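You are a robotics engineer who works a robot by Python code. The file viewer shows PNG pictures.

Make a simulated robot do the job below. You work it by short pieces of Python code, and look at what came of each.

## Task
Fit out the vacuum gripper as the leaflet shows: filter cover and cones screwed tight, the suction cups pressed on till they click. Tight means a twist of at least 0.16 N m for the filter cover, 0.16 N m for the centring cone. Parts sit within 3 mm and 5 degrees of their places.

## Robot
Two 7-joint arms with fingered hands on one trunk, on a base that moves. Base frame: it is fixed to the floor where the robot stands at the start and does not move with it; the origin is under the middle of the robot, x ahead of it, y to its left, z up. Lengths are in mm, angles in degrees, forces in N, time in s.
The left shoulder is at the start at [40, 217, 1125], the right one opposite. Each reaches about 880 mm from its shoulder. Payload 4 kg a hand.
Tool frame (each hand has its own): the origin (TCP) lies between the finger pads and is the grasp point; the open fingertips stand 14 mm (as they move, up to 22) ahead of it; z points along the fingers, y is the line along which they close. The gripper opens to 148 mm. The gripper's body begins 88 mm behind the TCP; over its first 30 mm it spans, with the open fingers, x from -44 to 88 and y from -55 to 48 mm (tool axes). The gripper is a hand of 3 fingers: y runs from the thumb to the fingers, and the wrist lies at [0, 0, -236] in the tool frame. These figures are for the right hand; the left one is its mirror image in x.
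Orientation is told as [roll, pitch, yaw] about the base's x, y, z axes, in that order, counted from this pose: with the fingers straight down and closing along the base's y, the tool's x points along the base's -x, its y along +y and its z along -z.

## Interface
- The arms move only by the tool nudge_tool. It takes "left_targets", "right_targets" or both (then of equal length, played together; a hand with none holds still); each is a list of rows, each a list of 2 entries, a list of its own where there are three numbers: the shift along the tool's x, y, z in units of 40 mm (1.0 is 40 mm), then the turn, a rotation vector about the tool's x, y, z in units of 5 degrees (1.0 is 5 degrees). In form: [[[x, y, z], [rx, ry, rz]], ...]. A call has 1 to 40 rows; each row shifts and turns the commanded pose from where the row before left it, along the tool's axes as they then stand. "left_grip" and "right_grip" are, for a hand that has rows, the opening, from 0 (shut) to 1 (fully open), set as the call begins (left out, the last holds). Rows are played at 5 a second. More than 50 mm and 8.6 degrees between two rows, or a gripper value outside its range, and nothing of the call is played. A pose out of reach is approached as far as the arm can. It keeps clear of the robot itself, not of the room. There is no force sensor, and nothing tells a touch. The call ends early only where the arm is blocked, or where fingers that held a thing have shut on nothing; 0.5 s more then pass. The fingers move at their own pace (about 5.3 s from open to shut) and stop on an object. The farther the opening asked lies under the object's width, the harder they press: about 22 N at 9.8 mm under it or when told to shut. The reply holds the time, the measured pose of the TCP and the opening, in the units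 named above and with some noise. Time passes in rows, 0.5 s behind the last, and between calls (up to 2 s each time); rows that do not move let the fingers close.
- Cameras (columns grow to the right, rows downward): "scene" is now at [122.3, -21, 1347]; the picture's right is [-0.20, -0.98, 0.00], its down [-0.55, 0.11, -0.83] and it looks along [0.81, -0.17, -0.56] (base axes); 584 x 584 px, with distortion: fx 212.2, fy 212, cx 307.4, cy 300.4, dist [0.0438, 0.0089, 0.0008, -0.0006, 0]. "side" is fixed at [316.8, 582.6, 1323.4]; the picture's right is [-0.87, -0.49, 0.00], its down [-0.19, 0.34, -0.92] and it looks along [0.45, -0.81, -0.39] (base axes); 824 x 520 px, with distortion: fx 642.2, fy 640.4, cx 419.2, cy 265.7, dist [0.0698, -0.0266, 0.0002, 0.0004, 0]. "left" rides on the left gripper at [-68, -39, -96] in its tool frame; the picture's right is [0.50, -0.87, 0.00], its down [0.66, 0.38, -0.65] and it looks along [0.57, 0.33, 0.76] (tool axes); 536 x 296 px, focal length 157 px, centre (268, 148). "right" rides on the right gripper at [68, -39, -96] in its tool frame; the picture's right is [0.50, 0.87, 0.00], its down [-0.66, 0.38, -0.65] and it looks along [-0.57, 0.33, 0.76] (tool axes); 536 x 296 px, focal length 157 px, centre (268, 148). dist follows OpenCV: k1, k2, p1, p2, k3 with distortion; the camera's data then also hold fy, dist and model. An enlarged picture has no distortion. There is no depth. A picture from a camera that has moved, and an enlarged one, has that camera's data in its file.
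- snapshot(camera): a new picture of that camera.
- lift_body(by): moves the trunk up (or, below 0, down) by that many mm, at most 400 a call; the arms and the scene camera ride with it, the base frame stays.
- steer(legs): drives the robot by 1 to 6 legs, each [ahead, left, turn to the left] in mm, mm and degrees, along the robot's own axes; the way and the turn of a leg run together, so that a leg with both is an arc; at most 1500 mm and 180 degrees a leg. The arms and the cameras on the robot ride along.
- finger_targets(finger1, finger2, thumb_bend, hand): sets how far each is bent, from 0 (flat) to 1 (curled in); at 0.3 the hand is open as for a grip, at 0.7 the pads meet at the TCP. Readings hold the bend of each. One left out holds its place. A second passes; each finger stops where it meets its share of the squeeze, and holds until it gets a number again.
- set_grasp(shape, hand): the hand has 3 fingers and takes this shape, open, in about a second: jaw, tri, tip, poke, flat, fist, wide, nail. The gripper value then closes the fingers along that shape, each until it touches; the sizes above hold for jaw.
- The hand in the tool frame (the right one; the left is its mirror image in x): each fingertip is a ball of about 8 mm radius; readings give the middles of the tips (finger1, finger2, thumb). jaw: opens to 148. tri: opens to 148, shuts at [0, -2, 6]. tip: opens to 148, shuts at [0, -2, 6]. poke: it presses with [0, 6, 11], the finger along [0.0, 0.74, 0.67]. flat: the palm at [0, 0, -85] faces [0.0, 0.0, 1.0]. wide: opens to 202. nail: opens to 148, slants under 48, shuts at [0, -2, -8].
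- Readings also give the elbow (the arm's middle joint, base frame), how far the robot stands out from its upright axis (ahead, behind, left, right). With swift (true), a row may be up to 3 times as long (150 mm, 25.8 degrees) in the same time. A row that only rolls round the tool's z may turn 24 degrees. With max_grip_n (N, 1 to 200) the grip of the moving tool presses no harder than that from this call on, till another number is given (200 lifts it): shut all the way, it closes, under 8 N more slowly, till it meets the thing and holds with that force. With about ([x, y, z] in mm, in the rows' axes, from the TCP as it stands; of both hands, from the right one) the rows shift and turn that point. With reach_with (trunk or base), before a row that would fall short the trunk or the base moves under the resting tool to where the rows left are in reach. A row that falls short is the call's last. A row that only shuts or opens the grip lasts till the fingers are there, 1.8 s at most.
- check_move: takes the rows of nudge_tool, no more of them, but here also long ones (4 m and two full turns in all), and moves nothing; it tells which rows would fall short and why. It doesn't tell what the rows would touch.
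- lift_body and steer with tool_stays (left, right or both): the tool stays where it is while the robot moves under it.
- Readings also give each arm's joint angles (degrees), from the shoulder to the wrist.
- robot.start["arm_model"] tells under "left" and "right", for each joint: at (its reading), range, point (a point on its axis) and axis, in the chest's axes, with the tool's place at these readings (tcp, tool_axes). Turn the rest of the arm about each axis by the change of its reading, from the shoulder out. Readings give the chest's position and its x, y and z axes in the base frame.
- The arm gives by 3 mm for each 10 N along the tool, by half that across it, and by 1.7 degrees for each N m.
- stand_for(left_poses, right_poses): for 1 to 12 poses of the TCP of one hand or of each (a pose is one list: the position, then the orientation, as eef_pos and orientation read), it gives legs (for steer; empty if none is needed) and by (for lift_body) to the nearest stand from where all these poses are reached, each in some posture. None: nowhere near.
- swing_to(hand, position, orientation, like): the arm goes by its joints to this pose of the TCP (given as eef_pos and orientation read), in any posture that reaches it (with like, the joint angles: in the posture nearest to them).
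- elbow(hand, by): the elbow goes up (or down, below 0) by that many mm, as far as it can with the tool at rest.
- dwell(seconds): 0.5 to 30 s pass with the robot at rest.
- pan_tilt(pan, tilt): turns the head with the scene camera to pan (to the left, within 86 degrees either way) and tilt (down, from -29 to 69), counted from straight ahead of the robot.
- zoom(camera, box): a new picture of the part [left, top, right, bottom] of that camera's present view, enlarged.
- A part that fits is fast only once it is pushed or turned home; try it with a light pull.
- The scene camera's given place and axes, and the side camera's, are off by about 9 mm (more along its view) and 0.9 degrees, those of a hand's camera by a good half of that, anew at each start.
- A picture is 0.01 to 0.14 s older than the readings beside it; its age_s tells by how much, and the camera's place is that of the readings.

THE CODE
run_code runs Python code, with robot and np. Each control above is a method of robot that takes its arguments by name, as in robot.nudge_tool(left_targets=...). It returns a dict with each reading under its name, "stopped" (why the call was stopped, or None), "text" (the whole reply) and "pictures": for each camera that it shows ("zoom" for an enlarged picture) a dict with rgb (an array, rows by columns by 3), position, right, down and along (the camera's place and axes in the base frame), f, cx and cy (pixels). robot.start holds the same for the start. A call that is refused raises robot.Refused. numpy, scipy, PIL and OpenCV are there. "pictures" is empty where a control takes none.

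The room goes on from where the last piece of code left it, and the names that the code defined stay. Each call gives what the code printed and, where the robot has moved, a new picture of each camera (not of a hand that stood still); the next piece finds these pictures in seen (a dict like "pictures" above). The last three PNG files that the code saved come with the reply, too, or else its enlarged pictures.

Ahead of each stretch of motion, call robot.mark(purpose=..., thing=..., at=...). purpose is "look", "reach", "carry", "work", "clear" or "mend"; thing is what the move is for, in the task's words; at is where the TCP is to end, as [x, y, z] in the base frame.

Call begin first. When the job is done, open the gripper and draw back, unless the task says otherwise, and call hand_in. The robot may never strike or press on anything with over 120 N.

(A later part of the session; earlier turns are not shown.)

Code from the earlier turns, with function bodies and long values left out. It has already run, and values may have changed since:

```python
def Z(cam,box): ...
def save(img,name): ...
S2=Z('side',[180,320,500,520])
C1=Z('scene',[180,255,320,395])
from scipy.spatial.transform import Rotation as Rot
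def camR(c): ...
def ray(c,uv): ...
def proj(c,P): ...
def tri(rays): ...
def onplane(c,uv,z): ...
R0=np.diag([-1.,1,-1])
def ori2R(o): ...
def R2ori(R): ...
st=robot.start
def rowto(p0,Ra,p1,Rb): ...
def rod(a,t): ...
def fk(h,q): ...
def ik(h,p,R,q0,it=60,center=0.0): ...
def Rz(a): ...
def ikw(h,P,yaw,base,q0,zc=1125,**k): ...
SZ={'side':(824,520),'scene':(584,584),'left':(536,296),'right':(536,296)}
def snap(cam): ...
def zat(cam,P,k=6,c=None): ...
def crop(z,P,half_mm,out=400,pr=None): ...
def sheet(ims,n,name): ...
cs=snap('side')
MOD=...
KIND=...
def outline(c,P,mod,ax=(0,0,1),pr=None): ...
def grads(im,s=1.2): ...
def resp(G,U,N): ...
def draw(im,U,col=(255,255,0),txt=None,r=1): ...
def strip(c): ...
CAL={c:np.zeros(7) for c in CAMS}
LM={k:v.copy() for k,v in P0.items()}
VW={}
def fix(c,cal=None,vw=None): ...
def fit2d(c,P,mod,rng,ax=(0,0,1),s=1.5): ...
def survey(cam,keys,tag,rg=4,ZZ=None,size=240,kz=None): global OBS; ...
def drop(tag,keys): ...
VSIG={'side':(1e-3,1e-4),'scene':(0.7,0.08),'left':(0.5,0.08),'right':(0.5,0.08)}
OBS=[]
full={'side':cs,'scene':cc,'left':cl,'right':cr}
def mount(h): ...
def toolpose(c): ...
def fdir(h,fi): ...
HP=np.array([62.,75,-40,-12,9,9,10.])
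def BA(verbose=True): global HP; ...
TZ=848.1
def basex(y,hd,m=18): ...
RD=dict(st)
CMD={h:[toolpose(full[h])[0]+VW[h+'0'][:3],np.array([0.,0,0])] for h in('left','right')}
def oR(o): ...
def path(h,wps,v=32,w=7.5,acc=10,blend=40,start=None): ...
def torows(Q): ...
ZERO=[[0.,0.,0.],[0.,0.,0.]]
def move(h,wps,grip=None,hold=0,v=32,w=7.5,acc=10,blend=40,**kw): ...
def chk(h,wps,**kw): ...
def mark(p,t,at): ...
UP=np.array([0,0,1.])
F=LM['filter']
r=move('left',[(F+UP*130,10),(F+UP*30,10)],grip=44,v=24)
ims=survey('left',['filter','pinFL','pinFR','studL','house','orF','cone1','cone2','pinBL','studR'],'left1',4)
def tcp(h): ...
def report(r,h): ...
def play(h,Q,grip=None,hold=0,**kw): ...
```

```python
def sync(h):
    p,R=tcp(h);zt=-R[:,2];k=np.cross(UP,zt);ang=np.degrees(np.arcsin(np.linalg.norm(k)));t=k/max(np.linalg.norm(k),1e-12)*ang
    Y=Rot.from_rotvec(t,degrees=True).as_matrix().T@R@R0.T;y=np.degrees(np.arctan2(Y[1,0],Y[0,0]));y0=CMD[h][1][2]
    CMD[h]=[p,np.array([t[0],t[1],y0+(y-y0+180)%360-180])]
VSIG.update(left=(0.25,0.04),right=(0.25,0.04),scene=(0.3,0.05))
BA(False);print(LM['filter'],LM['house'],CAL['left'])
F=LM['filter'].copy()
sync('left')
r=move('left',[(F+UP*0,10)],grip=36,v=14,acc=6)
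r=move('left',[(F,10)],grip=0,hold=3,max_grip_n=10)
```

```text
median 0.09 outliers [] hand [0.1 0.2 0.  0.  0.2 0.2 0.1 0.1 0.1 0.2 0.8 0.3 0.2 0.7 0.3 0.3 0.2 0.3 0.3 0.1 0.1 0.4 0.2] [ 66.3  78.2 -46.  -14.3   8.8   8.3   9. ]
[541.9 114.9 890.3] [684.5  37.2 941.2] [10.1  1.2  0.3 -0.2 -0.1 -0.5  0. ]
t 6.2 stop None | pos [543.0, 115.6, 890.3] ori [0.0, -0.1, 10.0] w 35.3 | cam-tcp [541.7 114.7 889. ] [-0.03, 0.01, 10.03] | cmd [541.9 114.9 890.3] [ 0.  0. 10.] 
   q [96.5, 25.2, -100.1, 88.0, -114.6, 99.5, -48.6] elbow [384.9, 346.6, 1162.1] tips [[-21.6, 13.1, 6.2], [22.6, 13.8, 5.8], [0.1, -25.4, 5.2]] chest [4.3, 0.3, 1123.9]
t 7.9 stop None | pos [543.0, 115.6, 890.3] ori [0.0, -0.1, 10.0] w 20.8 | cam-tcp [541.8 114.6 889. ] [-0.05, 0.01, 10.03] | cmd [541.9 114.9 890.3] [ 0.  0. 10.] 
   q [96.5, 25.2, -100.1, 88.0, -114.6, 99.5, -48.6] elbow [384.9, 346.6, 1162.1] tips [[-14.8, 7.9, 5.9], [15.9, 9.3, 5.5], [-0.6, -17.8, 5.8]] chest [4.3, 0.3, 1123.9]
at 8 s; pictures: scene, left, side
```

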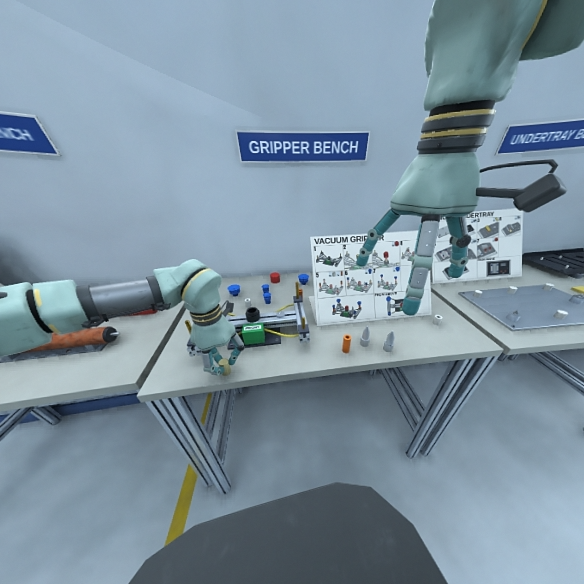

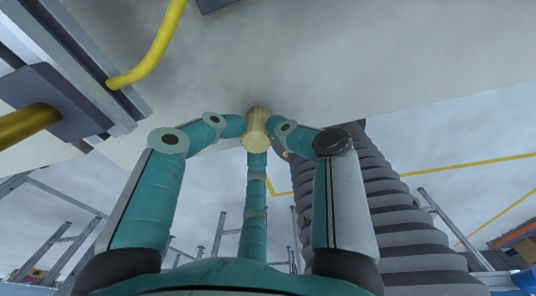

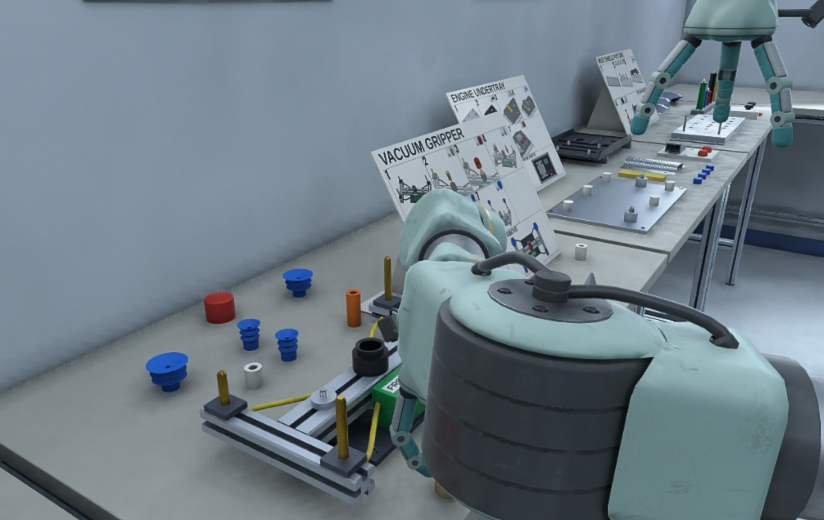

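```python
from scipy.optimize import minimize
FULL={'filter':[('c',11,0,'full'),('s',12,-3,12,-38),('c',11,-42,'front')],
'cover':[('c',21.8,0,'full'),('s',22,-3,22,-32),('c',22,-34,'front')],
'cone':[('s',2,0,10,-22),('s',10,-24,10,-44),('c',13.2,-46,'front'),('s',13.2,-48,13,-70),('c',13,-72,'front')],
'or':[('c',10.9,0,'full'),('s',10.9,-3,10.9,-53),('c',10.9,-55,'front')],
'white':[('c',10.9,0,'full'),('s',10.9,-2,10.9,-26),('c',10.9,-28,'front')],
'sm':[('c',16,-0.4,'full'),('s',11,-28,11,-37),('c',11,-38,'front')],
'big':[('c',25,-0.4,'full'),('s',11,-33,11,-37),('c',11,-38,'front')]}
HT={'filter':42,'cover':34,'cone':72,'or':55,'white':28,'sm':38,'big':38}
def view(cam,P,half=45,out=450):
    c0=snap(cam);W,H=SZ[cam];d=(P-c0['position'])@c0['along']
    z=zat(cam,P,k=float(np.clip(H/(2.1*half*c0['f']/d),1.3,6)),c=fix(c0))
    return fix(crop(z,P,half,out,pr=lambda a,b:proj(fix(a),b)))
def fit3d(kind,P,cams,extra=(),name='a.png',half=None,look=None,tilt0=(0,0),wt=0.002,rg=3):
    H=HT[kind];half=half or max(42,H*0.8);look=P-UP*H*0.7 if look is None else look
    V=[view(c,look,half) for c in cams];mod=FULL[kind];sc=450/(2*half);txt=[]
    for v in V:   # tie each picture to a fixed thing next to the part
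        if extra:
            o,_,_=fit2d(v,LM[extra[0]],MOD[KIND[extra[0]]],1.5*sc);txt.append((v['cam'],np.round(o/sc,2).tolist()))
    def axis(x):a=np.array([np.radians(x[3]),np.radians(x[4]),1]);return a/np.linalg.norm(a)
    def top(x):return x[:3]+axis(x)*H/2
    x0=np.r_[P,tilt0].astype(float);x0[:3]-=axis(x0)*H/2
    def cost(x,Gs):
        t=0
        for v,G in zip(V,Gs):
            U,N=outline(v,top(x),mod,axis(x));t-=resp(G,U[None],N).mean()
        return t+wt*np.sum((x-x0)**2)*0.2
    rs=np.random.RandomState(0);G1=[grads(v['rgb'],3.5) for v in V];G2=[grads(v['rgb'],1.5) for v in V];out=[]
    for i in range(7):
        x=x0+(rs.randn(5)*rg*0.6 if i else 0)
        for Gs,sp in((G1,1.),(G2,.3)):
            s=minimize(cost,x,args=(Gs,),method='Nelder-Mead',options=dict(initial_simplex=np.vstack([x,x+np.eye(5)*sp]),xatol=.02,fatol=1e-4,maxfev=350));x=s.x
        out.append((s.fun,x))
    x=min(out,key=lambda a:a[0])[1];a=axis(x);T=top(x);B=T-a*H
    ims=[]
    for v in V:
        im=draw(v['rgb'],outline(v,T,mod,a)[0],txt=v['cam'])
        for k in extra:im=draw(im,outline(v,LM[k],MOD[KIND[k]])[0],(255,0,255))
        ims.append(im)
    sheet(ims,len(ims),name)
    print(kind,'top',T,'bottom',B,'lean',x[3:],txt)
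    if extra:print('  bottom - %s'%extra[0],B-LM[extra[0]])
    return T,B,a
Hs=LM['house']
mark('carry','filter',Hs+UP*16)
r=move('left',[([F[0],F[1],1012],10)],v=26)
r=robot.steer(legs=[[142,-78,0]]);report(r,'left');print(r['robot x, y, heading'])
```

```text
t 9.7 stop None | pos [543.5, 115.4, 1011.6] ori [0.0, -0.1, 10.0] w 20.8 | cam-tcp [ 541.8  114.9 1012.5] [0.08, -0.11, 9.97] | cmd [ 541.9  114.9 1012. ] [ 0.  0. 10.] 
   q [109.7, 23.9, -99.6, 83.5, -107.9, 110.3, -57.4] elbow [367.5, 336.1, 1239.3] tips [[-14.8, 7.9, 5.9], [15.9, 9.3, 5.5], [-0.6, -17.8, 5.8]] chest [4.2, 0.2, 1123.9]
t 12.1 stop stopped in leg 1: the held thing left the tool; the commanded pose is now the measured one | pos [627.8, 70.6, 1007.3] ori [0.0, 0.0, 10.0] w 0.0 | cam-tcp [ 627.5   70.3 1007. ] [-0.17, 0.01, 10.06] | cmd [ 541.9  114.9 1012. ] [ 0.  0. 10.] 
   q [109.2, 23.4, -99.7, 82.6, -107.9, 110.0, -57.8] elbow [451.2, 291.0, 1237.6] tips [[-5.6, 2.9, 6.4], [6.2, 3.0, 6.0], [-0.5, -5.8, 6.0]] chest [85.8, -44.5, 1124.7]
[83.1, -41.1, -0.1]
at 12 s; pictures: scene, right, left, side
```

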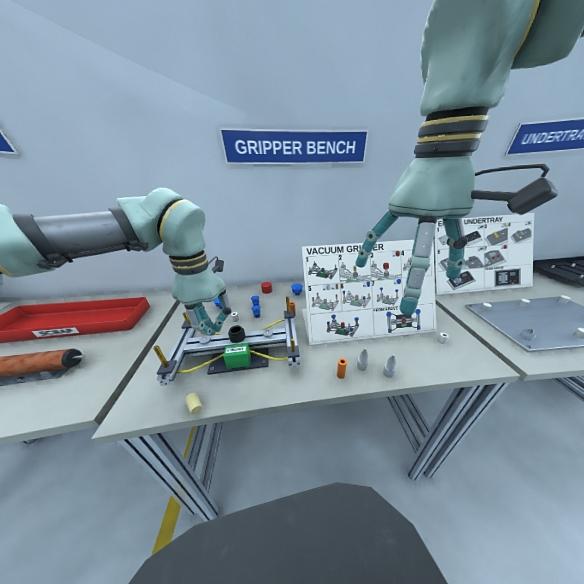

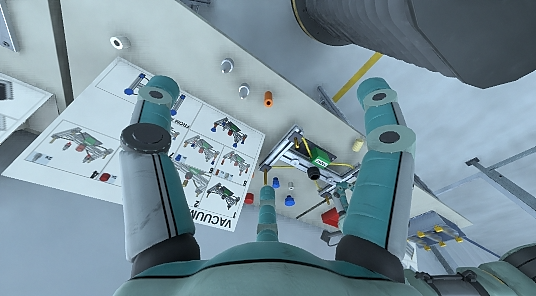

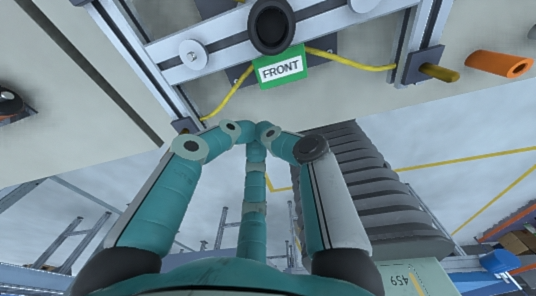

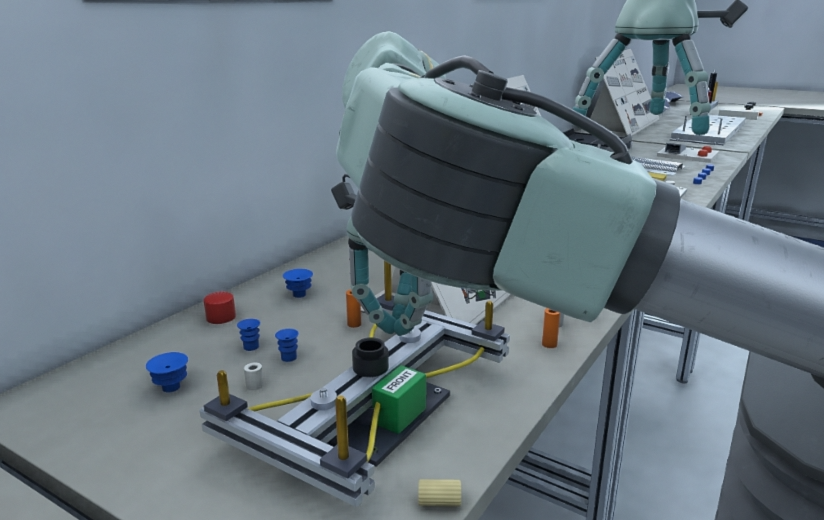

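```python
a=survey('left',['pinFR','studL','house','orF','studR'],'left2',4)
a+=survey('scene',['pinFL','pinFR','pinBR','studR','house','orF','cone1','cone2','whiteR','cover','bigR','smF','whiteL'],'scene2',4)
sheet(a,6,'b.png')
BA(2)
Pf=onplane(fix(cs),(440,492),TZ+12);print(Pf)
VF=[view(c,Pf,40) for c in('side','scene','right')]
sheet([v['rgb'] for v in VF],3,'a.png')
```

```text
median 0.13 outliers [('left2', 'studL', 1.6), ('left2', 'house', 2.0)] hand [0.2 0.2 0.1 0.  0.3 0.2 0.2 0.1 0.1 0.2 0.8 0.3 0.2 0.4 0.7 0.2 0.3 0.2 0.3 0.2 0.1 0.5 0.3] [ 66.4  78.2 -45.9 -14.1   8.7   8.2   8.9]
side [ 6.51  3.73 -2.9  -0.23 -0.43 -0.29  0.13] sd [0.68 2.66 1.7  0.04 0.06 0.04 0.2 ]
scene [ 4.18  6.49 16.29 -0.1  -0.43  0.1   0.19] sd [0.52 2.39 1.67 0.06 0.07 0.05 0.12]
left [ 9.75  1.18  0.24 -0.24  0.02 -0.43 -0.  ] sd [0.3  1.89 2.18 0.25 0.1  0.09 0.29]
right [-0.68  1.39 -6.33  0.24  0.36 -0.4  -0.05] sd [0.2  1.87 2.17 0.06 0.06 0.06 0.12]
left0 [ 0.08  0.13 -0.29 -0.01  0.    0.  ]
left1 [ 0.15  0.1  -0.05  0.01 -0.01 -0.01]
left2 [-0.21  0.02  0.08 -0.    0.02 -0.  ]
right0 [-0.01 -0.25  0.28  0.    0.   -0.  ]
scene0 [ 0.75 -0.25 -0.2  -0.    0.02 -0.01]
scene2 [-0.74  0.24  0.18  0.   -0.02  0.02]
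pinBL [772.7 182.5 956.5] sd [0.6 0.5 2.9]
pinBR [ 756.8 -116.6  983.5] sd [0.6 0.4 2.9]
pinFL [613.2 191.  983.5] sd [0.4 0.4 2.9]
pinFR [ 597.3 -108.   956.5] sd [0.4 0.3 2.9]
house [685.   37.2 940.5] sd [0.4 0.4 2.9]
studL [689.5 121.9 927.6] sd [0.5 0.4 2.9]
studR [680.5 -47.6 927.7] sd [0.5 0.4 2.9]
filter [541.9 115.  889.7] sd [0.4 0.3 2.9]
cover [1028.7  -52.7  881.4] sd [1.2 0.7 3. ]
bigL [939.2 121.2 885.5] sd [1.  0.7 2.9]
bigR [ 974.8 -178.1  885.5] sd [1.2 0.7 3. ]
smB [922.5  -6.2 885.7] sd [0.9 0.6 2.9]
smF [855.6  -9.6 885.7] sd [0.8 0.5 2.9]
whiteL [848.6  65.7 875.3] sd [0.8 0.6 2.9]
orB [ 832.9 -136.8  902.5] sd [0.8 0.5 2.9]
orF [ 549.6 -227.   902.5] sd [0.4 0.4 2.9]
cone1 [ 564.6 -292.7  919.4] sd [0.5 0.5 2.9]
cone2 [ 530.6 -352.5  919.4] sd [0.5 0.6 2.9]
whiteR [ 608.4 -574.6  875.3] sd [0.7 1.1 2.9]
[539.6 133.3 860.1]
at 12 s; pictures: b.png, a.png
```

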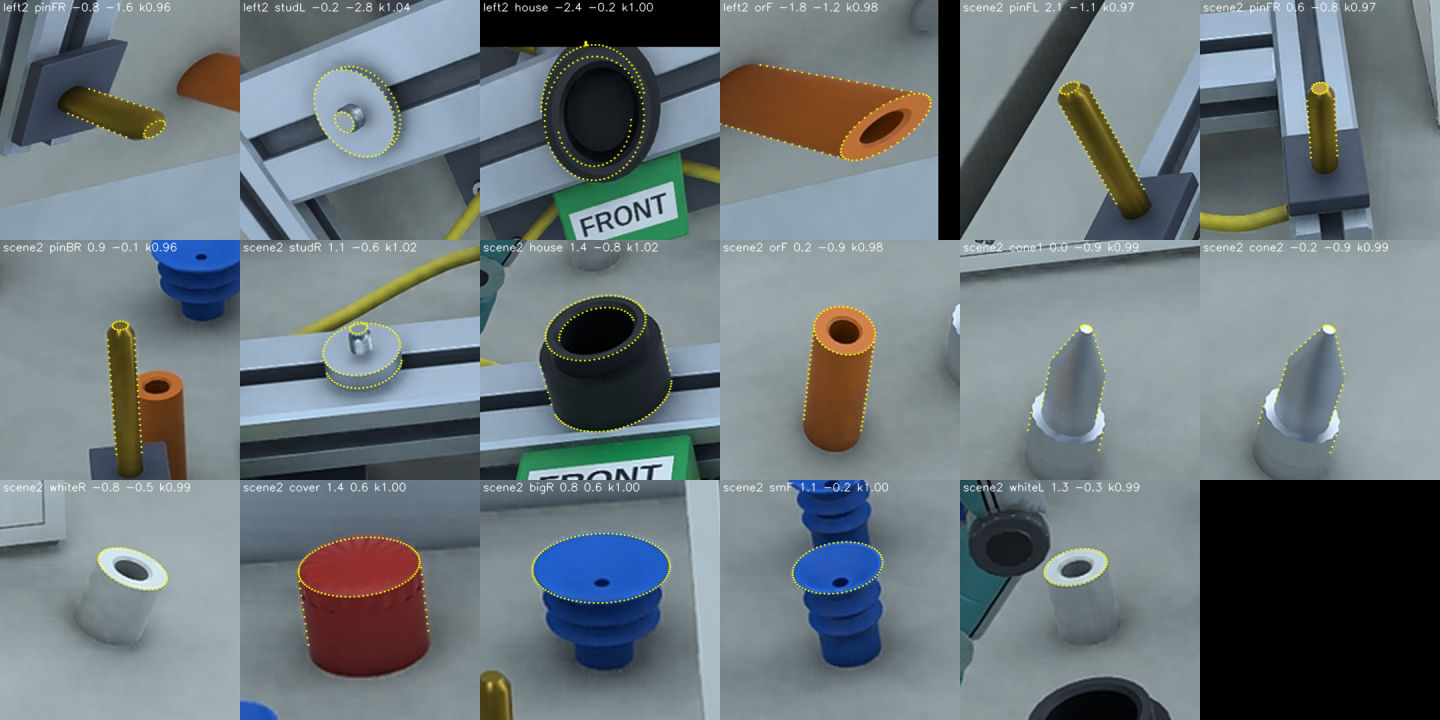

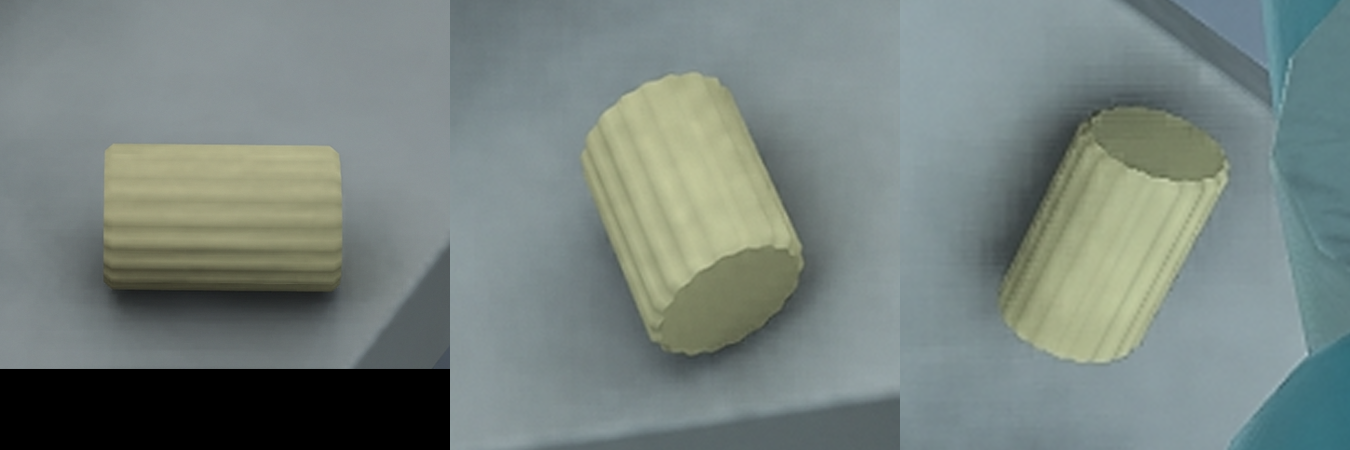

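```python
drop('left2',['house','studL']);VSIG['scene']=(1.0,0.08)
BA(False);print(LM['house'],LM['filter'],HP)
def fl(x): a=np.array([np.cos(np.radians(x[3])),np.sin(np.radians(x[3])),0]);return x[:3]-21*a,-a
VF=[view(c,Pf,40) for c in('side','scene','right')]
GF=[grads(v['rgb'],2) for v in VF];mf=[('c',11,0,'full'),('s',12,-2,12,-40),('c',11,-42,'front')]
def cf(x):
    T,a=fl(x);t=0
    for v,G in zip(VF,GF):U,N=outline(v,T,mf,a);t-=resp(G,U[None],N).mean()
    return t
c0,e=tri([ray(VF[0],(223,217)),ray(VF[1],(242,213)),ray(VF[2],(214,235))]);print(c0,e)
s=min((minimize(cf,np.r_[c0,az],method='Nelder-Mead',options=dict(initial_simplex=np.vstack([np.r_[c0,az],np.r_[c0,az]+np.eye(4)]))) for az in(24,27,30)),key=lambda s:s.fun);XF=s.x;print(XF)
sheet([draw(v['rgb'],outline(v,fl(XF)[0],mf,fl(XF)[1])[0]) for v in VF],3,'a.png')
Hs=LM['house'];d=LM['pinFL']-LM['pinFR'];FY=np.degrees(np.arctan2(d[1],d[0]))-90;print(FY)
def toF(P):return (np.asarray(P)-[Hs[0],Hs[1],0])@Rz(FY)
S2['cam']='side'
for a,b in[((560,735-517),(257,319)),((630,660-517),(345,309)),((494,703-517),(259,290)),((452,936-517),(31,385)),((499,897-517),(93,382))]:
    P,e=tri([ray(fix(S2),a),ray(fix(C1),b)]);print(P,toF(P),np.round(e,1))
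```

```text
median 0.10 outliers [] hand [0.2 0.2 0.1 0.  0.2 0.2 0.1 0.1 0.1 0.2 0.8 0.3 0.2 0.5 0.5 0.3 0.3 0.2 0.3 0.2 0.1 0.5 0.4] [ 66.4  78.2 -45.9 -14.2   8.7   8.3   8.9]
[684.8  37.2 940.9] [541.9 114.9 890. ] [ 66.4  78.2 -45.9 -14.2   8.7   8.3   8.9]
[541.3 131.6 860.6] [0.6484159424767529, 0.8269289671693765, 1.0691357590856019]
[541.6 130.8 861.3  28.2]
-3.0204304769058012
[629.2  69.8 902.8] [-57.2  29.6 902.8] [4.5 4.5]
[627.9   8.  904.7] [-55.2 -32.1 904.7] [2.5 2.5]
[662.1  69.2 905.2] [-24.3  30.8 905.2] [2.1 2.1]
[588.9 206.3 911.8] [-104.7  163.8  911.8] [1.4 1.4]
[592.2 171.9 903. ] [-99.5 129.7 903. ] [1.9 1.9]
at 12 s; pictures: a.png
```

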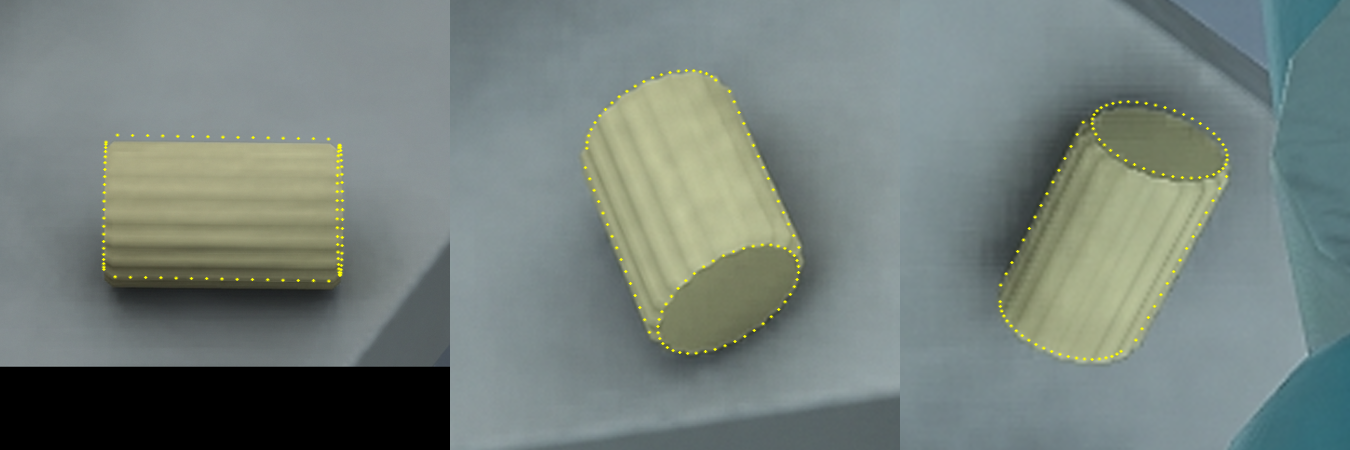

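```python
from scipy.optimize import fsolve
from functools import lru_cache
TZ=LM['filter'][2]-42
@lru_cache(None)
def fjoints(r):
    def J(x):
        a=np.radians([x[0],x[0]-x[1],x[0]-1.72*x[1]]);return np.array([38,-88.])+np.vstack([[0,0],np.cumsum(np.c_[np.sin(a),np.cos(a)]*np.array([[50.6],[34],[20.6]]),0)])
    return J(fsolve(lambda x:J(x)[-1]-[r,6],[15,35]))
def handsph(h,rs):
    S=[]
    for fi,r in enumerate(rs):
        J=fjoints(round(float(r),1));u=fdir(h,fi)
        for i,(ra,rb) in enumerate([(12,12.5),(12.5,10.5),(10.5,9)]):
            for t in np.linspace(0,1,4):q=J[i]*(1-t)+J[i+1]*t;S.append(np.r_[u*q[0]+UP*q[1],ra*(1-t)+rb*t])
        S.append(np.r_[u*30+UP*-105,20])
    S+=[[0,0,-120,34],[0,0,-150,34],[0,0,-185,42],[0,0,-236,65],list(mount(h)[0]*[1.1,1.1,1.1])+[24]]
    return np.array(S,float)
def dbox(P,lo,hi):
    q=np.maximum(np.array(lo)-P,P-np.array(hi));return np.linalg.norm(np.maximum(q,0),axis=-1)+np.minimum(q.max(-1),0)
def dcyl(P,c,r,z0):
    q=np.stack([np.linalg.norm(P[:,:2]-c[:2],axis=1)-r,np.maximum(z0-P[:,2],P[:,2]-c[2])],-1);return np.linalg.norm(np.maximum(q,0),axis=-1)+np.minimum(q.max(-1),0)
RAD={'filter':12,'cover':22,'cone':13,'or':11,'white':11,'sm':16,'big':25,'pinL':5,'pinS':5,'house':17,'stud':4}
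AT={k:LM[k].copy() for k in LM}   # where each thing's top is now
LO=np.array([676,-168.6,848.]);LU=np.array([815.9,-176.4,1113.3])-LO;LL=np.linalg.norm(LU);LU/=LL;LV=np.array([-26.4,-421.6,0]);LV-=LU*(LV@LU);LV/=np.linalg.norm(LV);LN=np.cross(LU,LV)
def dscene(P,skip=()):
    f=toF(P);D={'table':dbox(P-np.outer(0.055*P[:,1],[1,0,0]),[503,-720,TZ-30],[1100,320,TZ])}
    D['railL']=dbox(f,[-101,134,881],[101,166,918]);D['railR']=dbox(f,[-101,-166,881],[101,-134,918]);D['beam']=dbox(f,[-15,-135,850],[15,135,911]);D['box']=dbox(f,[-58,-32,850],[-15,32,906])
    D['housebody']=dcyl(P,LM['house']-UP*8,21.3,900)
    for s in 'LR':D['pad'+s]=dcyl(P,LM['stud'+s]-UP*10,14,900)
    D['leaflet']=dbox((P-LO)@np.array([LU,LV,LN]).T,[0,0,0],[LL,423,8])
    D['leafstand']=np.maximum(dbox(toF(P),[0,-630,848],[175,-203,1113]),-(P-LO)@LN);D['leafstand']=np.maximum(D['leafstand'],np.minimum(P[:,2]-863,toF(P)[:,1]+235))
    for k in AT:D[k]=dcyl(P,AT[k],RAD[KIND[k]],TZ)
    return {k:v for k,v in D.items() if k not in skip}
def clear(h,p,R,rs,skip=(),n=3):
    S=handsph(h,rs);D=dscene(p+S[:,:3]@R.T,skip)
    return sorted([(round(float((v-S[:,3]).min()),1),k,int((v-S[:,3]).argmin())) for k,v in D.items()])[:n]
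print(fjoints(18.),fjoints(30.))
FC=onplane(VF[0],(223,217),TZ+12);print(FC)
az=28.5;a=Rz(az)@[1,0,0.];PIN=np.array([0,10.7,6]);base=(82,-44.5,0);q0=RD['left_joint angles']
def lean(azw,b):  # wrist displaced toward azimuth azw
    return list(np.cross(UP,Rz(azw)@[1,0,0.])[:2]*b)
for b1 in(45,50,55,60):
    o=lean(az+180,b1)+[az+90];R=oR(o);p=FC-a*11-R@PIN
    q,e,pts=ik('left',p-[base[0]+8,base[1],1120],R,np.array(q0)+[0,0,0,0,0,0,100],center=0.2)
    print('pick',b1,p,clear('left',p,R,[27,27,34],['filter']),clear('left',p,R,[21.4,21.4,34],['filter'],1),q,round(e),pts[3]+[90,-44,1120],pts[5]+[90,-44,1120])
    for aw in(110,130,150,170):
        o=lean(aw,90-b1)+[aw+90];R=oR(o);p=Hs+UP*9-R@PIN
        q2,e,pts=ik('left',p-[base[0]+8,base[1],1120],R,q,center=0.2)
        print('    place',aw,clear('left',p,R,[21.4,21.4,34],['filter']),q2,round(e))
```

```text
[[ 38.  -88. ]
 [ 47.7 -38.3]
 [ 33.7  -7.3]
 [ 18.    6. ]] [[ 38.  -88. ]
 [ 55.6 -40.5]
 [ 44.9  -8.3]
 [ 30.    6. ]]
[540.9 131.6 860. ]
pick 45 [534.2 128.  871.9] [(1.0, 'table', 11), (37.0, 'railL', 33), (57.9, 'pinFL', 33)] [(3.0, 'table', 11)] [ 110.6   13.2 -135.   137.3 -161.6  108.9  123.3] 0 [ 470.3  236.1 1228.8] [ 387.6   49.  1038.5]
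    place 110 [(-2.1, 'beam', 36), (0.1, 'house', 11), (1.3, 'housebody', 37)] [ 81.   41.2 -77.2  90.6 -95.8  65.2 135.9] 0
    place 130 [(0.1, 'house', 11), (0.8, 'beam', 37), (1.3, 'housebody', 37)] [  58.1   32.7  -42.1  105.1 -142.9   93.   156.1] 0
    place 150 [(0.1, 'house', 11), (1.3, 'housebody', 37), (2.0, 'box', 33)] [  56.3   28.3  -42.9  114.3 -163.   106.6  171. ] 58
    place 170 [(0.1, 'house', 11), (1.3, 'housebody', 37), (2.0, 'box', 33)] [  59.7   27.   -49.9  121.4 -163.   120.4  171. ] 280
pick 50 [533.3 127.5 872.1] [(0.9, 'table', 11), (41.0, 'railL', 37), (61.9, 'pinFL', 37)] [(3.0, 'table', 11)] [ 112.     6.  -140.7  138.1 -163.   110.1  131.5] 5 [ 472.7  192.4 1237.5] [ 374.5   41.9 1023.6]
    place 110 [(0.1, 'house', 24), (1.1, 'beam', 37), (3.9, 'housebody', 37)] [ 84.6  39.3 -80.2  89.4 -98.1  69.7 136.9] 0
    place 130 [(0.1, 'house', 24), (3.9, 'housebody', 37), (4.1, 'beam', 37)] [  64.2   33.3  -48.9  102.7 -140.5   94.8  157.7] 0
    place 150 [(0.1, 'house', 11), (3.9, 'housebody', 37), (6.1, 'box', 37)] [  60.6   27.8  -45.8  110.9 -163.   111.   171. ] 37
    place 170 [(0.1, 'house', 24), (3.9, 'housebody', 37), (6.1, 'box', 37)] [  63.5   25.7  -51.5  116.7 -163.   123.8  171. ] 245
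pick 55 [532.3 127.  872.3] [(0.7, 'table', 11), (43.9, 'railL', 37), (64.9, 'pinFL', 37)] [(2.9, 'table', 20)] [ 112.9   -1.9 -146.   138.3 -163.   111.   139.8] 8 [ 470.8  144.1 1241. ] [ 362.3   34.6 1008. ]
    place 110 [(0.1, 'house', 11), (4.2, 'beam', 37), (6.3, 'housebody', 37)] [ 88.1  37.2 -83.3  87.7 -99.8  74.  137.3] 0
    place 130 [(0.1, 'house', 24), (6.3, 'housebody', 37), (7.6, 'beam', 37)] [  70.5   33.3  -56.    99.8 -137.4   96.1  158.9] 0
    place 150 [(0.1, 'house', 11), (6.3, 'housebody', 37), (9.2, 'box', 37)] [  64.7   26.9  -48.4  107.1 -163.   115.   171. ] 15
    place 170 [(0.1, 'house', 24), (6.3, 'housebody', 37), (9.2, 'box', 37)] [  66.8   24.4  -52.8  111.7 -163.   126.9  171. ] 209
pick 60 [531.4 126.5 872.3] [(-0.5, 'table', 20), (47.1, 'railL', 37), (68.1, 'pinFL', 37)] [(1.5, 'table', 20)] [ 111.7   -7.7 -146.   138.1 -163.   115.5  143.6] 28 [ 468.8  107.8 1232. ] [347.3  17.4 997.3]
    place 110 [(0.1, 'house', 11), (7.5, 'beam', 37), (8.0, 'housebody', 11)] [  90.2   34.6  -84.5   85.8 -102.7   79.8  136.9] 0
    place 130 [(0.1, 'house', 24), (8.0, 'housebody', 11), (11.1, 'beam', 37)] [  76.4   32.6  -62.7   96.4 -134.1   97.5  159.2] 0
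    place 150 [(0.1, 'house', 24), (8.0, 'housebody', 11), (12.5, 'box', 37)] [  69.    26.2  -52.   102.9 -161.1  117.7  171. ] 1
    place 170 [(0.1, 'house', 11), (8.0, 'housebody', 11), (12.5, 'box', 37)] [  69.8   23.   -54.1  106.4 -163.   129.8  171. ] 174
at 12 s; pictures: none, as the robot has not moved
```

```python
sync('left');print(CMD['left'])
o1=[0,0,az+90];R=oR(o1);p1=FC+a*10-R@PIN
for rt in(20,26,34):print('pick',p1,clear('left',p1,R,[29,29,rt],['filter']))
q,e,pts=ik('left',p1-[base[0]+8,base[1],1120],R,np.array(q0)+[0,0,0,0,0,0,100],center=0.1);print(q,e)
for aw in(208,190,175,160,145):
    o=lean(aw,90)+[aw-90];R=oR(o);p=Hs+UP*10-R@PIN
    q2,e,pts=ik('left',p-[base[0]+8,base[1],1120],R,q,center=0.2)
    print('    place',aw,clear('left',p,R,[21.4,21.4,26],['filter'],5),q2,round(e),pts[3]+[90,-44,1120],R[:,1])
    chk('left',[(p1+UP*130,o1),(p1,o1),(p1+UP*130,o1),(p+UP*50,o),(p,o)],blend=0)
```

```text
[array([ 627.5,   70.3, 1007. ]), array([-0.2, -0. , 10.1])]
pick [559.1 141.5 866. ] [(-1.8, 'railL', 29), (3.0, 'table', 11), (10.6, 'pinFL', 29)]
pick [559.1 141.5 866. ] [(-3.9, 'railL', 29), (3.0, 'table', 37), (7.6, 'pinFL', 29)]
pick [559.1 141.5 866. ] [(-6.3, 'railL', 29), (3.0, 'table', 37), (4.5, 'pinFL', 29)]
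[  96.9   39.4 -103.9  107.4 -116.2   95.2   66.9] 3.9378450397276273e-13
    place 208 [(0.3, 'house', 23), (4.9, 'housebody', 9), (11.5, 'padR', 16), (13.1, 'beam', 16), (14.3, 'studR', 16)] [ 112.3  -22.  -146.   103.  -163.   122.1  121.6] 87 [ 442.4   21.  1225.2] [ 0.  0. -1.]
40 rows: left hand would fall short: row 37, 38, 39 (row 37: joint 3, 5 at its end (1 is at the shoulder); short by 7.0 mm and 4.0 degrees; another posture of the arm reaches the last pose; with reach_with the robot looks for a place from which the rows are in reach)
    place 190 [(0.3, 'house', 10), (4.9, 'housebody', 22), (17.5, 'beam', 18), (18.0, 'box', 3), (25.3, 'padR', 16)] [ 119.2  -22.  -146.   118.1 -163.   110.6  143.5] 182 [ 427.5   20.8 1262.5] [ 0.  0. -1.]
40 rows: left hand would fall short: row 34, 35, 36, 37, 38, 40 (row 34: joint 3, 5 at its end (1 is at the shoulder); short by 3.0 mm and 3.0 degrees; another posture of the arm reaches the last pose; with reach_with the robot looks for a place from which the rows are in reach)
    place 175 [(0.3, 'house', 10), (4.9, 'housebody', 9), (19.6, 'box', 16), (19.7, 'beam', 6), (34.1, 'padL', 5)] [ 123.3  -22.  -146.   128.1 -163.   107.   159.8] 280 [ 416.5   20.8 1283.8] [ 0. -0. -1.]
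40 rows: left hand would fall short: row 33, 34, 35, 36, 37, 38, 39 (row 33: joint 5 at its end (1 is at the shoulder); short by 13.0 mm and 8.0 degrees; another posture of the arm reaches the last pose; with reach_with the robot looks for a place from which the rows are in reach)
    place 160 [(0.3, 'house', 10), (4.9, 'housebody', 9), (16.6, 'beam', 5), (18.0, 'box', 16), (21.7, 'padL', 3)] [ 125.2  -22.  -146.   137.6 -163.   110.4  171. ] 392 [ 411.    20.8 1293.3] [ 0. -0. -1.]
41 rows: left hand would fall short: row 33, 34, 35, 36, 37, 38, 39, 40 (row 33: joint 5 at its end (1 is at the shoulder); short by 13.0 mm and 8.0 degrees; another posture of the arm reaches the last pose; with reach_with the robot looks for a place from which the rows are in reach)
    place 145 [(0.3, 'house', 23), (4.9, 'housebody', 22), (11.0, 'padL', 3), (13.0, 'beam', 3), (13.5, 'studL', 3)] [  20.3   15.9  -14.4  116.9 -153.5   48.4  -22.3] 0 [277.1 266.1 800.3] [ 0.  0. -1.]
42 rows: every row is in reach
at 12 s; pictures: scene, side
```

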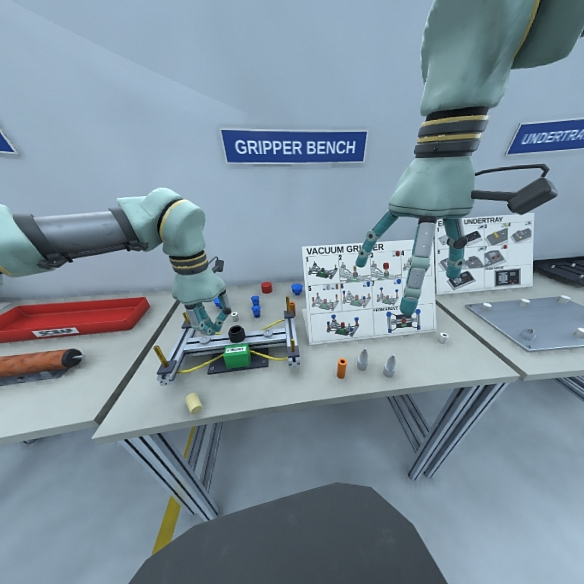

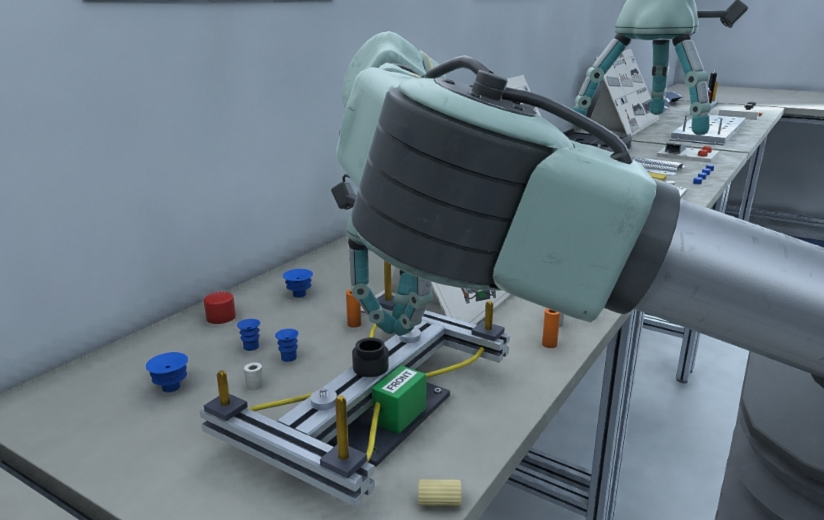

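```python
for b1 in(45,50,53):
  for aw in(120,135):
    o1=lean(az+180,b1)+[az+90];p1=FC-a*10-oR(o1)@PIN
    o2=lean(aw,90-b1)+[aw+90];p2=Hs+UP*12-oR(o2)@PIN
    print(b1,aw,end=' ');chk('left',[(p1+UP*130,o1),(p1,o1),(p1+UP*130,o1),(p2+UP*50,o2),(p2,o2)],blend=0)
o1=lean(az+180,50)+[az+90];p1=FC-a*10-oR(o1)@PIN
rs=np.random.RandomState(1);out=[]
for i in range(40):
    q,e,pts=ik('left',p1-[base[0]+8,base[1],1120],oR(o1),np.array([70,40,-70,130,-140,100,120])+rs.randn(7)*[40,30,40,5,30,30,30])
    if e<1:out.append(np.r_[q,pts[3]+[90,-44,1120]])
print(np.array(sorted(out,key=lambda x:x[-1])))
```

```text
45 120 44 rows: every row is in reach
45 135 45 rows: every row is in reach
50 120 44 rows: every row is in reach
50 135 45 rows: every row is in reach
53 120 44 rows: every row is in reach
53 135 45 rows: every row is in reach
[[  17.7   -4.5  -29.4  138.    64.7  163.   -47.3  262.2  129.5  783.5]
 [ 112.4    5.7 -141.2  138.  -163.   109.2  132.1  472.   190.9 1239.6]
 [ 112.4    5.7 -141.3  138.  -163.   109.1  132.2  472.   190.6 1239.8]
 [ 112.4    5.7 -141.3  138.  -163.   109.1  132.2  472.   190.6 1239.9]
 [ 112.4    5.7 -141.3  138.  -163.   109.1  132.2  472.   190.6 1239.9]
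 [ 112.4    5.7 -141.3  138.  -163.   109.1  132.2  472.   190.6 1239.9]
 [ 112.4    5.7 -141.3  138.  -163.   109.1  132.2  472.   190.6 1239.9]
 [ 112.4    5.7 -141.3  138.  -163.   109.1  132.2  472.   190.6 1239.9]
 [ 112.4    5.7 -141.3  138.  -163.   109.1  132.2  472.   190.5 1239.9]
 [ 112.4    5.7 -141.3  138.  -163.   109.1  132.2  472.   190.5 1239.9]
 [ 112.5    5.7 -141.3  138.  -163.   109.1  132.2  472.   190.5 1239.9]
 [ 112.5    5.7 -141.3  138.  -163.   109.1  132.2  472.   190.5 1239.9]
 [ 112.5    5.7 -141.3  138.  -163.   109.1  132.2  472.   190.5 1239.9]
 [ 112.5    5.7 -141.3  138.  -163.   109.1  132.2  472.   190.5 1239.9]
 [ 112.5    5.7 -141.3  138.  -163.   109.1  132.2  472.   190.5 1239.9]
 [ 112.5    5.7 -141.3  138.  -163.   109.1  132.2  472.   190.5 1239.9]
 [ 112.5    5.7 -141.3  138.  -163.   109.1  132.2  472.   190.5 1239.9]
 [ 112.5    5.7 -141.3  138.  -163.   109.1  132.2  472.   190.5 1239.9]
 [ 112.5    5.7 -141.3  138.  -163.   109.1  132.2  472.   190.5 1239.9]
 [ 112.5    5.7 -141.3  138.  -163.   109.1  132.2  472.   190.5 1239.9]
 [ 112.5    5.7 -141.3  138.  -163.   109.1  132.2  472.   190.5 1239.9]
 [ 112.5    5.7 -141.3  138.  -163.   109.1  132.2  472.   190.5 1239.9]
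 [ 112.5    5.7 -141.3  138.  -163.   109.1  132.2  471.9  190.5 1239.9]
 [ 112.5    5.7 -141.3  138.  -163.   109.1  132.2  471.9  190.5 1239.9]
 [ 112.5    5.7 -141.3  138.  -163.   109.1  132.2  471.9  190.5 1239.9]
 [ 112.5    5.7 -141.3  138.  -163.   109.1  132.2  471.9  190.5 1239.9]
 [ 112.5    5.7 -141.3  138.  -163.   109.1  132.2  471.9  190.5 1239.9]
 [ 112.5    5.7 -141.3  138.  -163.   109.1  132.2  471.9  190.5 1239.9]
 [ 112.5    5.6 -141.3  138.  -163.   109.1  132.3  471.9  190.5 1239.9]
 [ 112.5    5.6 -141.3  138.  -163.   109.1  132.3  471.9  190.4 1240. ]
 [ 112.5    5.6 -141.3  138.  -163.   109.1  132.3  471.9  190.4 1240. ]
 [ 112.5    5.6 -141.3  138.  -163.   109.1  132.3  471.9  190.4 1240. ]
 [ 112.5    5.6 -141.3  138.  -163.   109.1  132.3  471.9  190.4 1240. ]
 [ 112.5    5.6 -141.3  138.  -163.   109.1  132.3  471.9  190.4 1240. ]
 [ 116.     0.8 -146.   138.  -158.7  100.9  140.7  464.6  161.5 1260. ]
 [ 116.     0.8 -146.   138.  -158.7  100.9  140.7  464.6  161.5 1260. ]
 [ 116.1    0.8 -146.   138.  -158.7  100.8  140.8  464.6  161.3 1260.1]
 [ 116.1    0.8 -146.   138.  -158.7  100.8  140.8  464.5  161.3 1260.2]
 [ 116.1    0.7 -146.   138.  -158.7  100.8  140.8  464.5  161.1 1260.3]]
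at 12 s; pictures: scene, side
```

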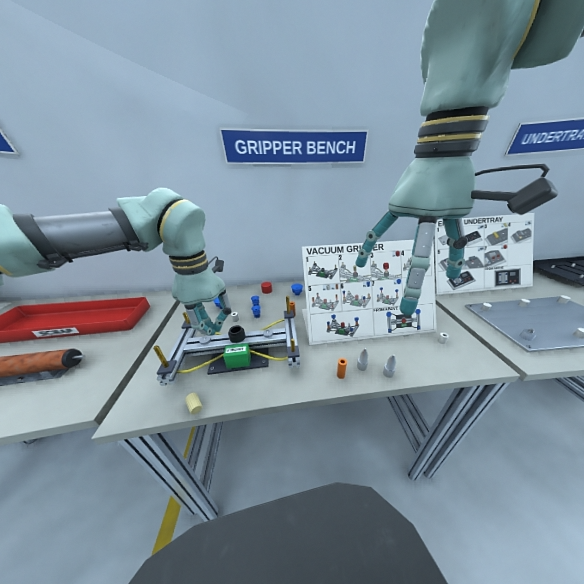

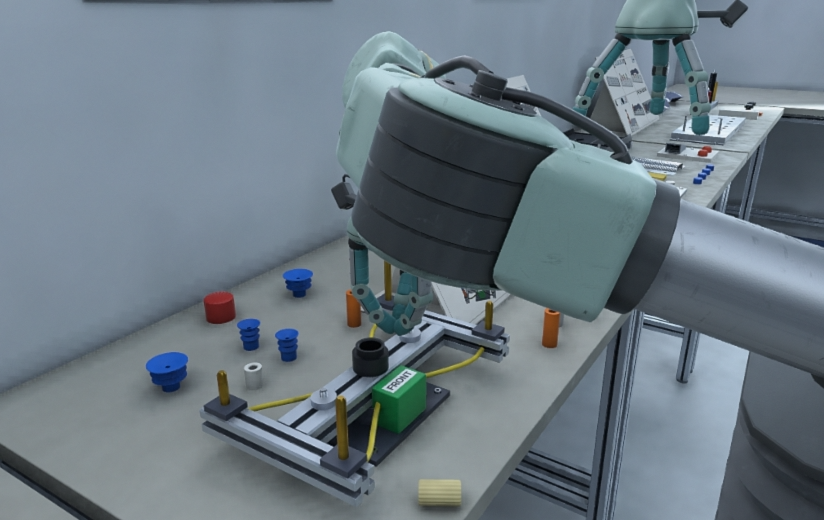

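```python
b1=52;o1=lean(az+180,b1)+[az+90];p1=FC-a*9.5-oR(o1)@PIN
wps=[(p1+UP*110,list(np.array(o1)*[.85,.85,.9])),(p1+UP*26,o1)]
Q=path('left',wps,v=24,w=7)
print(min(clear('left',x[:3],oR(x[3:]),[28]*3,['filter'],1) for x in Q))
mark('mend','filter',p1)
r=play('left',Q,grip=40)
def showhand(h,cams,P,half=45,name='a.png',things=()):
    p,R=tcp(h);T=p+np.array(RD[h+'_fingertips'])@R.T;ims=[]
    for c in cams:
        v=view(c,P,half);im=draw(v['rgb'],proj(v,T),(255,0,0),r=3,txt=c)
        for kind,Pk,ax in things:im=draw(im,outline(v,Pk,FULL.get(kind) or MOD[kind],ax)[0])
        ims.append(im)
    sheet(ims,len(ims),name);print('tips',T)
showhand('left',['side','scene','left'],FC+UP*12,things=[('filter',FC-21*a,-a)])
```

```text
[(26.4, 'table', 11)]
t 16.9 stop None | pos [533.5, 128.3, 900.5] ori [-51.9, -0.4, 118.3] w 39.5 | cam-tcp [532.6 128.4 900.7] [-51.97, -0.33, 118.33] | cmd [534.2 128.  898.2] [ 24.8 -45.7 118.5] 
   q [114.4, 7.6, -137.4, 140.2, -163.9, 115.1, 126.8] elbow [463.0, 201.1, 1254.6] tips [[-24.0, 13.9, 5.7], [23.2, 14.3, 5.7], [0.0, -27.8, 6.4]] chest [86.2, -45.1, 1122.8]
tips [[517.6 147.7 886.4]
 [539.7 106.  885.8]
 [552.1 138.8 918.7]]
at 17 s; pictures: scene, left, side, a.png
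```

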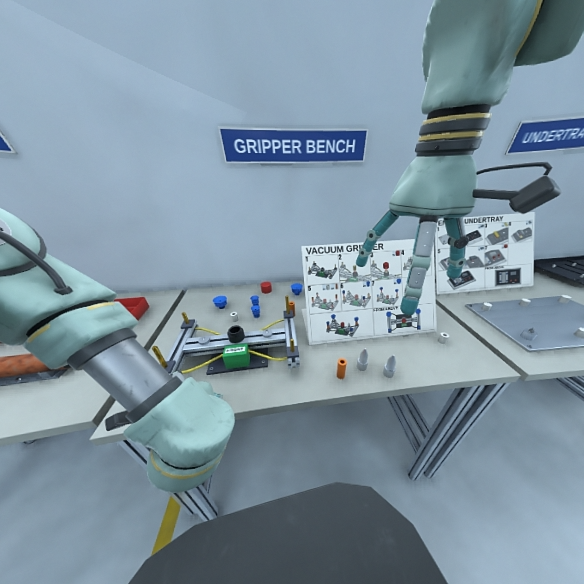

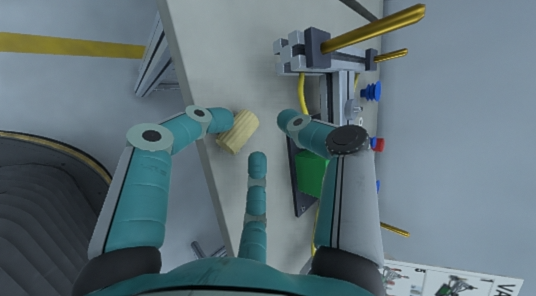

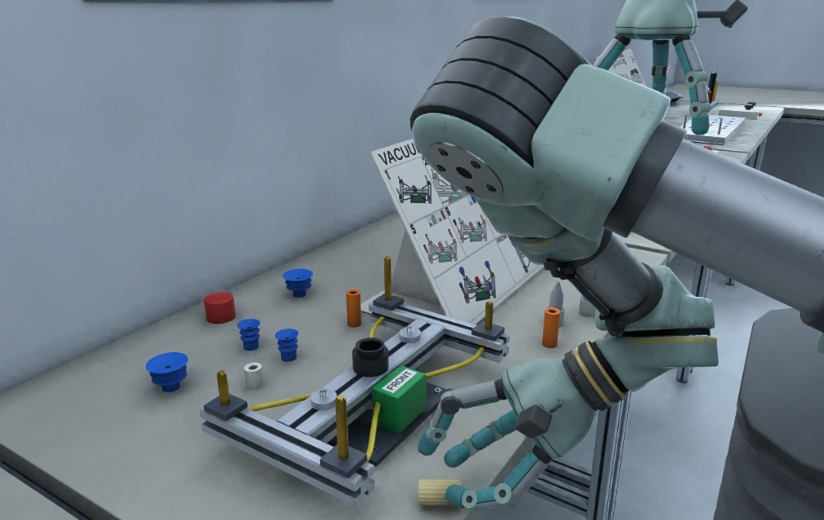

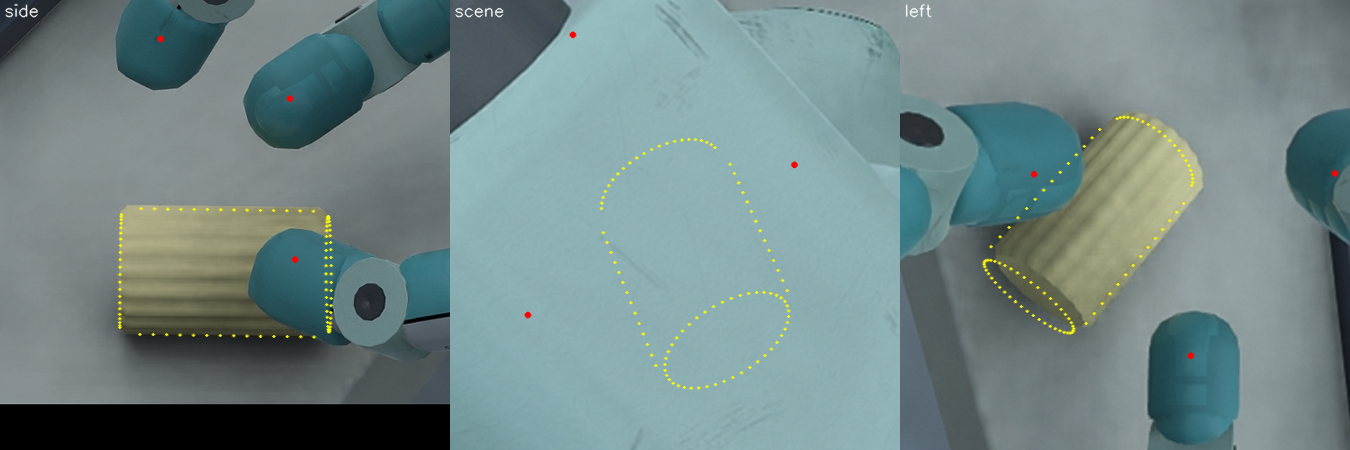

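```python
ims=survey('left',['pinFL','pinBL','bigL','pinFR','studL'],'left3',5)
ims+=survey('right',['pinFR','pinBR','house','orF','cone1','cone2','whiteR','pinFL','cover','smB'],'right3',4)
sheet(ims,6,'a.png')
VSIG.update(left=(1.0,0.08),right=(1.0,0.08))
BA(2)
```

```text
median 0.09 outliers [('left3', 'studL', 3.9), ('right3', 'pinFL', 5.5), ('right3', 'smB', 3.9)] hand [0.1 0.1 0.1 0.  0.2 0.1 0.2 0.1 0.  0.1 0.9 0.2 0.2 0.9 0.2 0.3 0.3 0.3 0.2 0.2 0.1 0.4 0.3] [ 66.5  78.3 -46.3 -14.5   8.9   8.4   9.1]
side [ 5.38  3.3  -2.32 -0.2  -0.35 -0.26 -0.01] sd [1.2  1.61 1.94 0.04 0.09 0.04 0.21]
scene [ 4.26  6.11 15.9  -0.07 -0.39  0.14  0.06] sd [1.04 1.6  1.57 0.07 0.1  0.08 0.13]
left [ 9.78  1.27 -0.24 -0.25  0.03 -0.47 -0.02] sd [0.31 1.21 1.38 0.17 0.1  0.11 0.28]
right [-0.58  1.47 -6.8   0.22  0.34 -0.4  -0.04] sd [0.22 1.15 1.39 0.06 0.08 0.08 0.12]
left0 [ 0.56 -0.   -0.13 -0.01  0.01  0.  ]
left1 [ 0.4   0.32 -0.12  0.   -0.01 -0.  ]
left2 [-0.64  0.02  0.55 -0.01  0.01  0.  ]
left3 [ 0.06  0.09 -0.31 -0.01  0.01 -0.  ]
right0 [-0.26 -0.69  0.71  0.03  0.01 -0.02]
right3 [-0.02  0.37 -0.46 -0.06  0.01  0.02]
scene0 [ 1.2  -0.41 -0.26  0.01  0.05 -0.01]
scene2 [-1.18  0.32  0.08 -0.   -0.05  0.01]
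pinBL [773.1 182.2 957.3] sd [0.9 0.8 1.6]
pinBR [ 756.9 -117.1  984.3] sd [0.8 0.7 1.6]
pinFL [613.4 191.  984.3] sd [0.7 0.7 1.6]
pinFR [ 597.2 -108.4  957.2] sd [0.6 0.5 1.6]
house [685.2  36.9 941.3] sd [0.7 0.6 1.6]
studL [689.7 121.8 928.3] sd [0.7 0.7 1.6]
studR [680.6 -47.9 928.4] sd [0.7 0.6 1.6]
filter [542.3 115.  890.3] sd [0.6 0.6 1.7]
cover [1028.9  -53.3  882.4] sd [1.6 0.9 1.7]
bigL [939.4 120.9 886.5] sd [1.3 0.9 1.7]
bigR [ 974.9 -178.7  886.5] sd [1.5 1.  1.7]
smB [922.7  -6.8 886.5] sd [1.2 0.8 1.7]
smF [855.8 -10.  886.5] sd [1.1 0.7 1.7]
whiteL [848.7  65.5 876.3] sd [1.1 0.8 1.7]
orB [ 833.  -137.3  903.2] sd [1.1 0.8 1.7]
orF [ 549.4 -227.5  903.1] sd [0.6 0.7 1.7]
cone1 [ 564.2 -293.2  920.2] sd [0.7 0.8 1.7]
cone2 [ 530.2 -353.   920.2] sd [0.7 0.9 1.7]
whiteR [ 607.5 -574.9  876.3] sd [1.  1.5 1.7]
at 17 s; pictures: a.png
```

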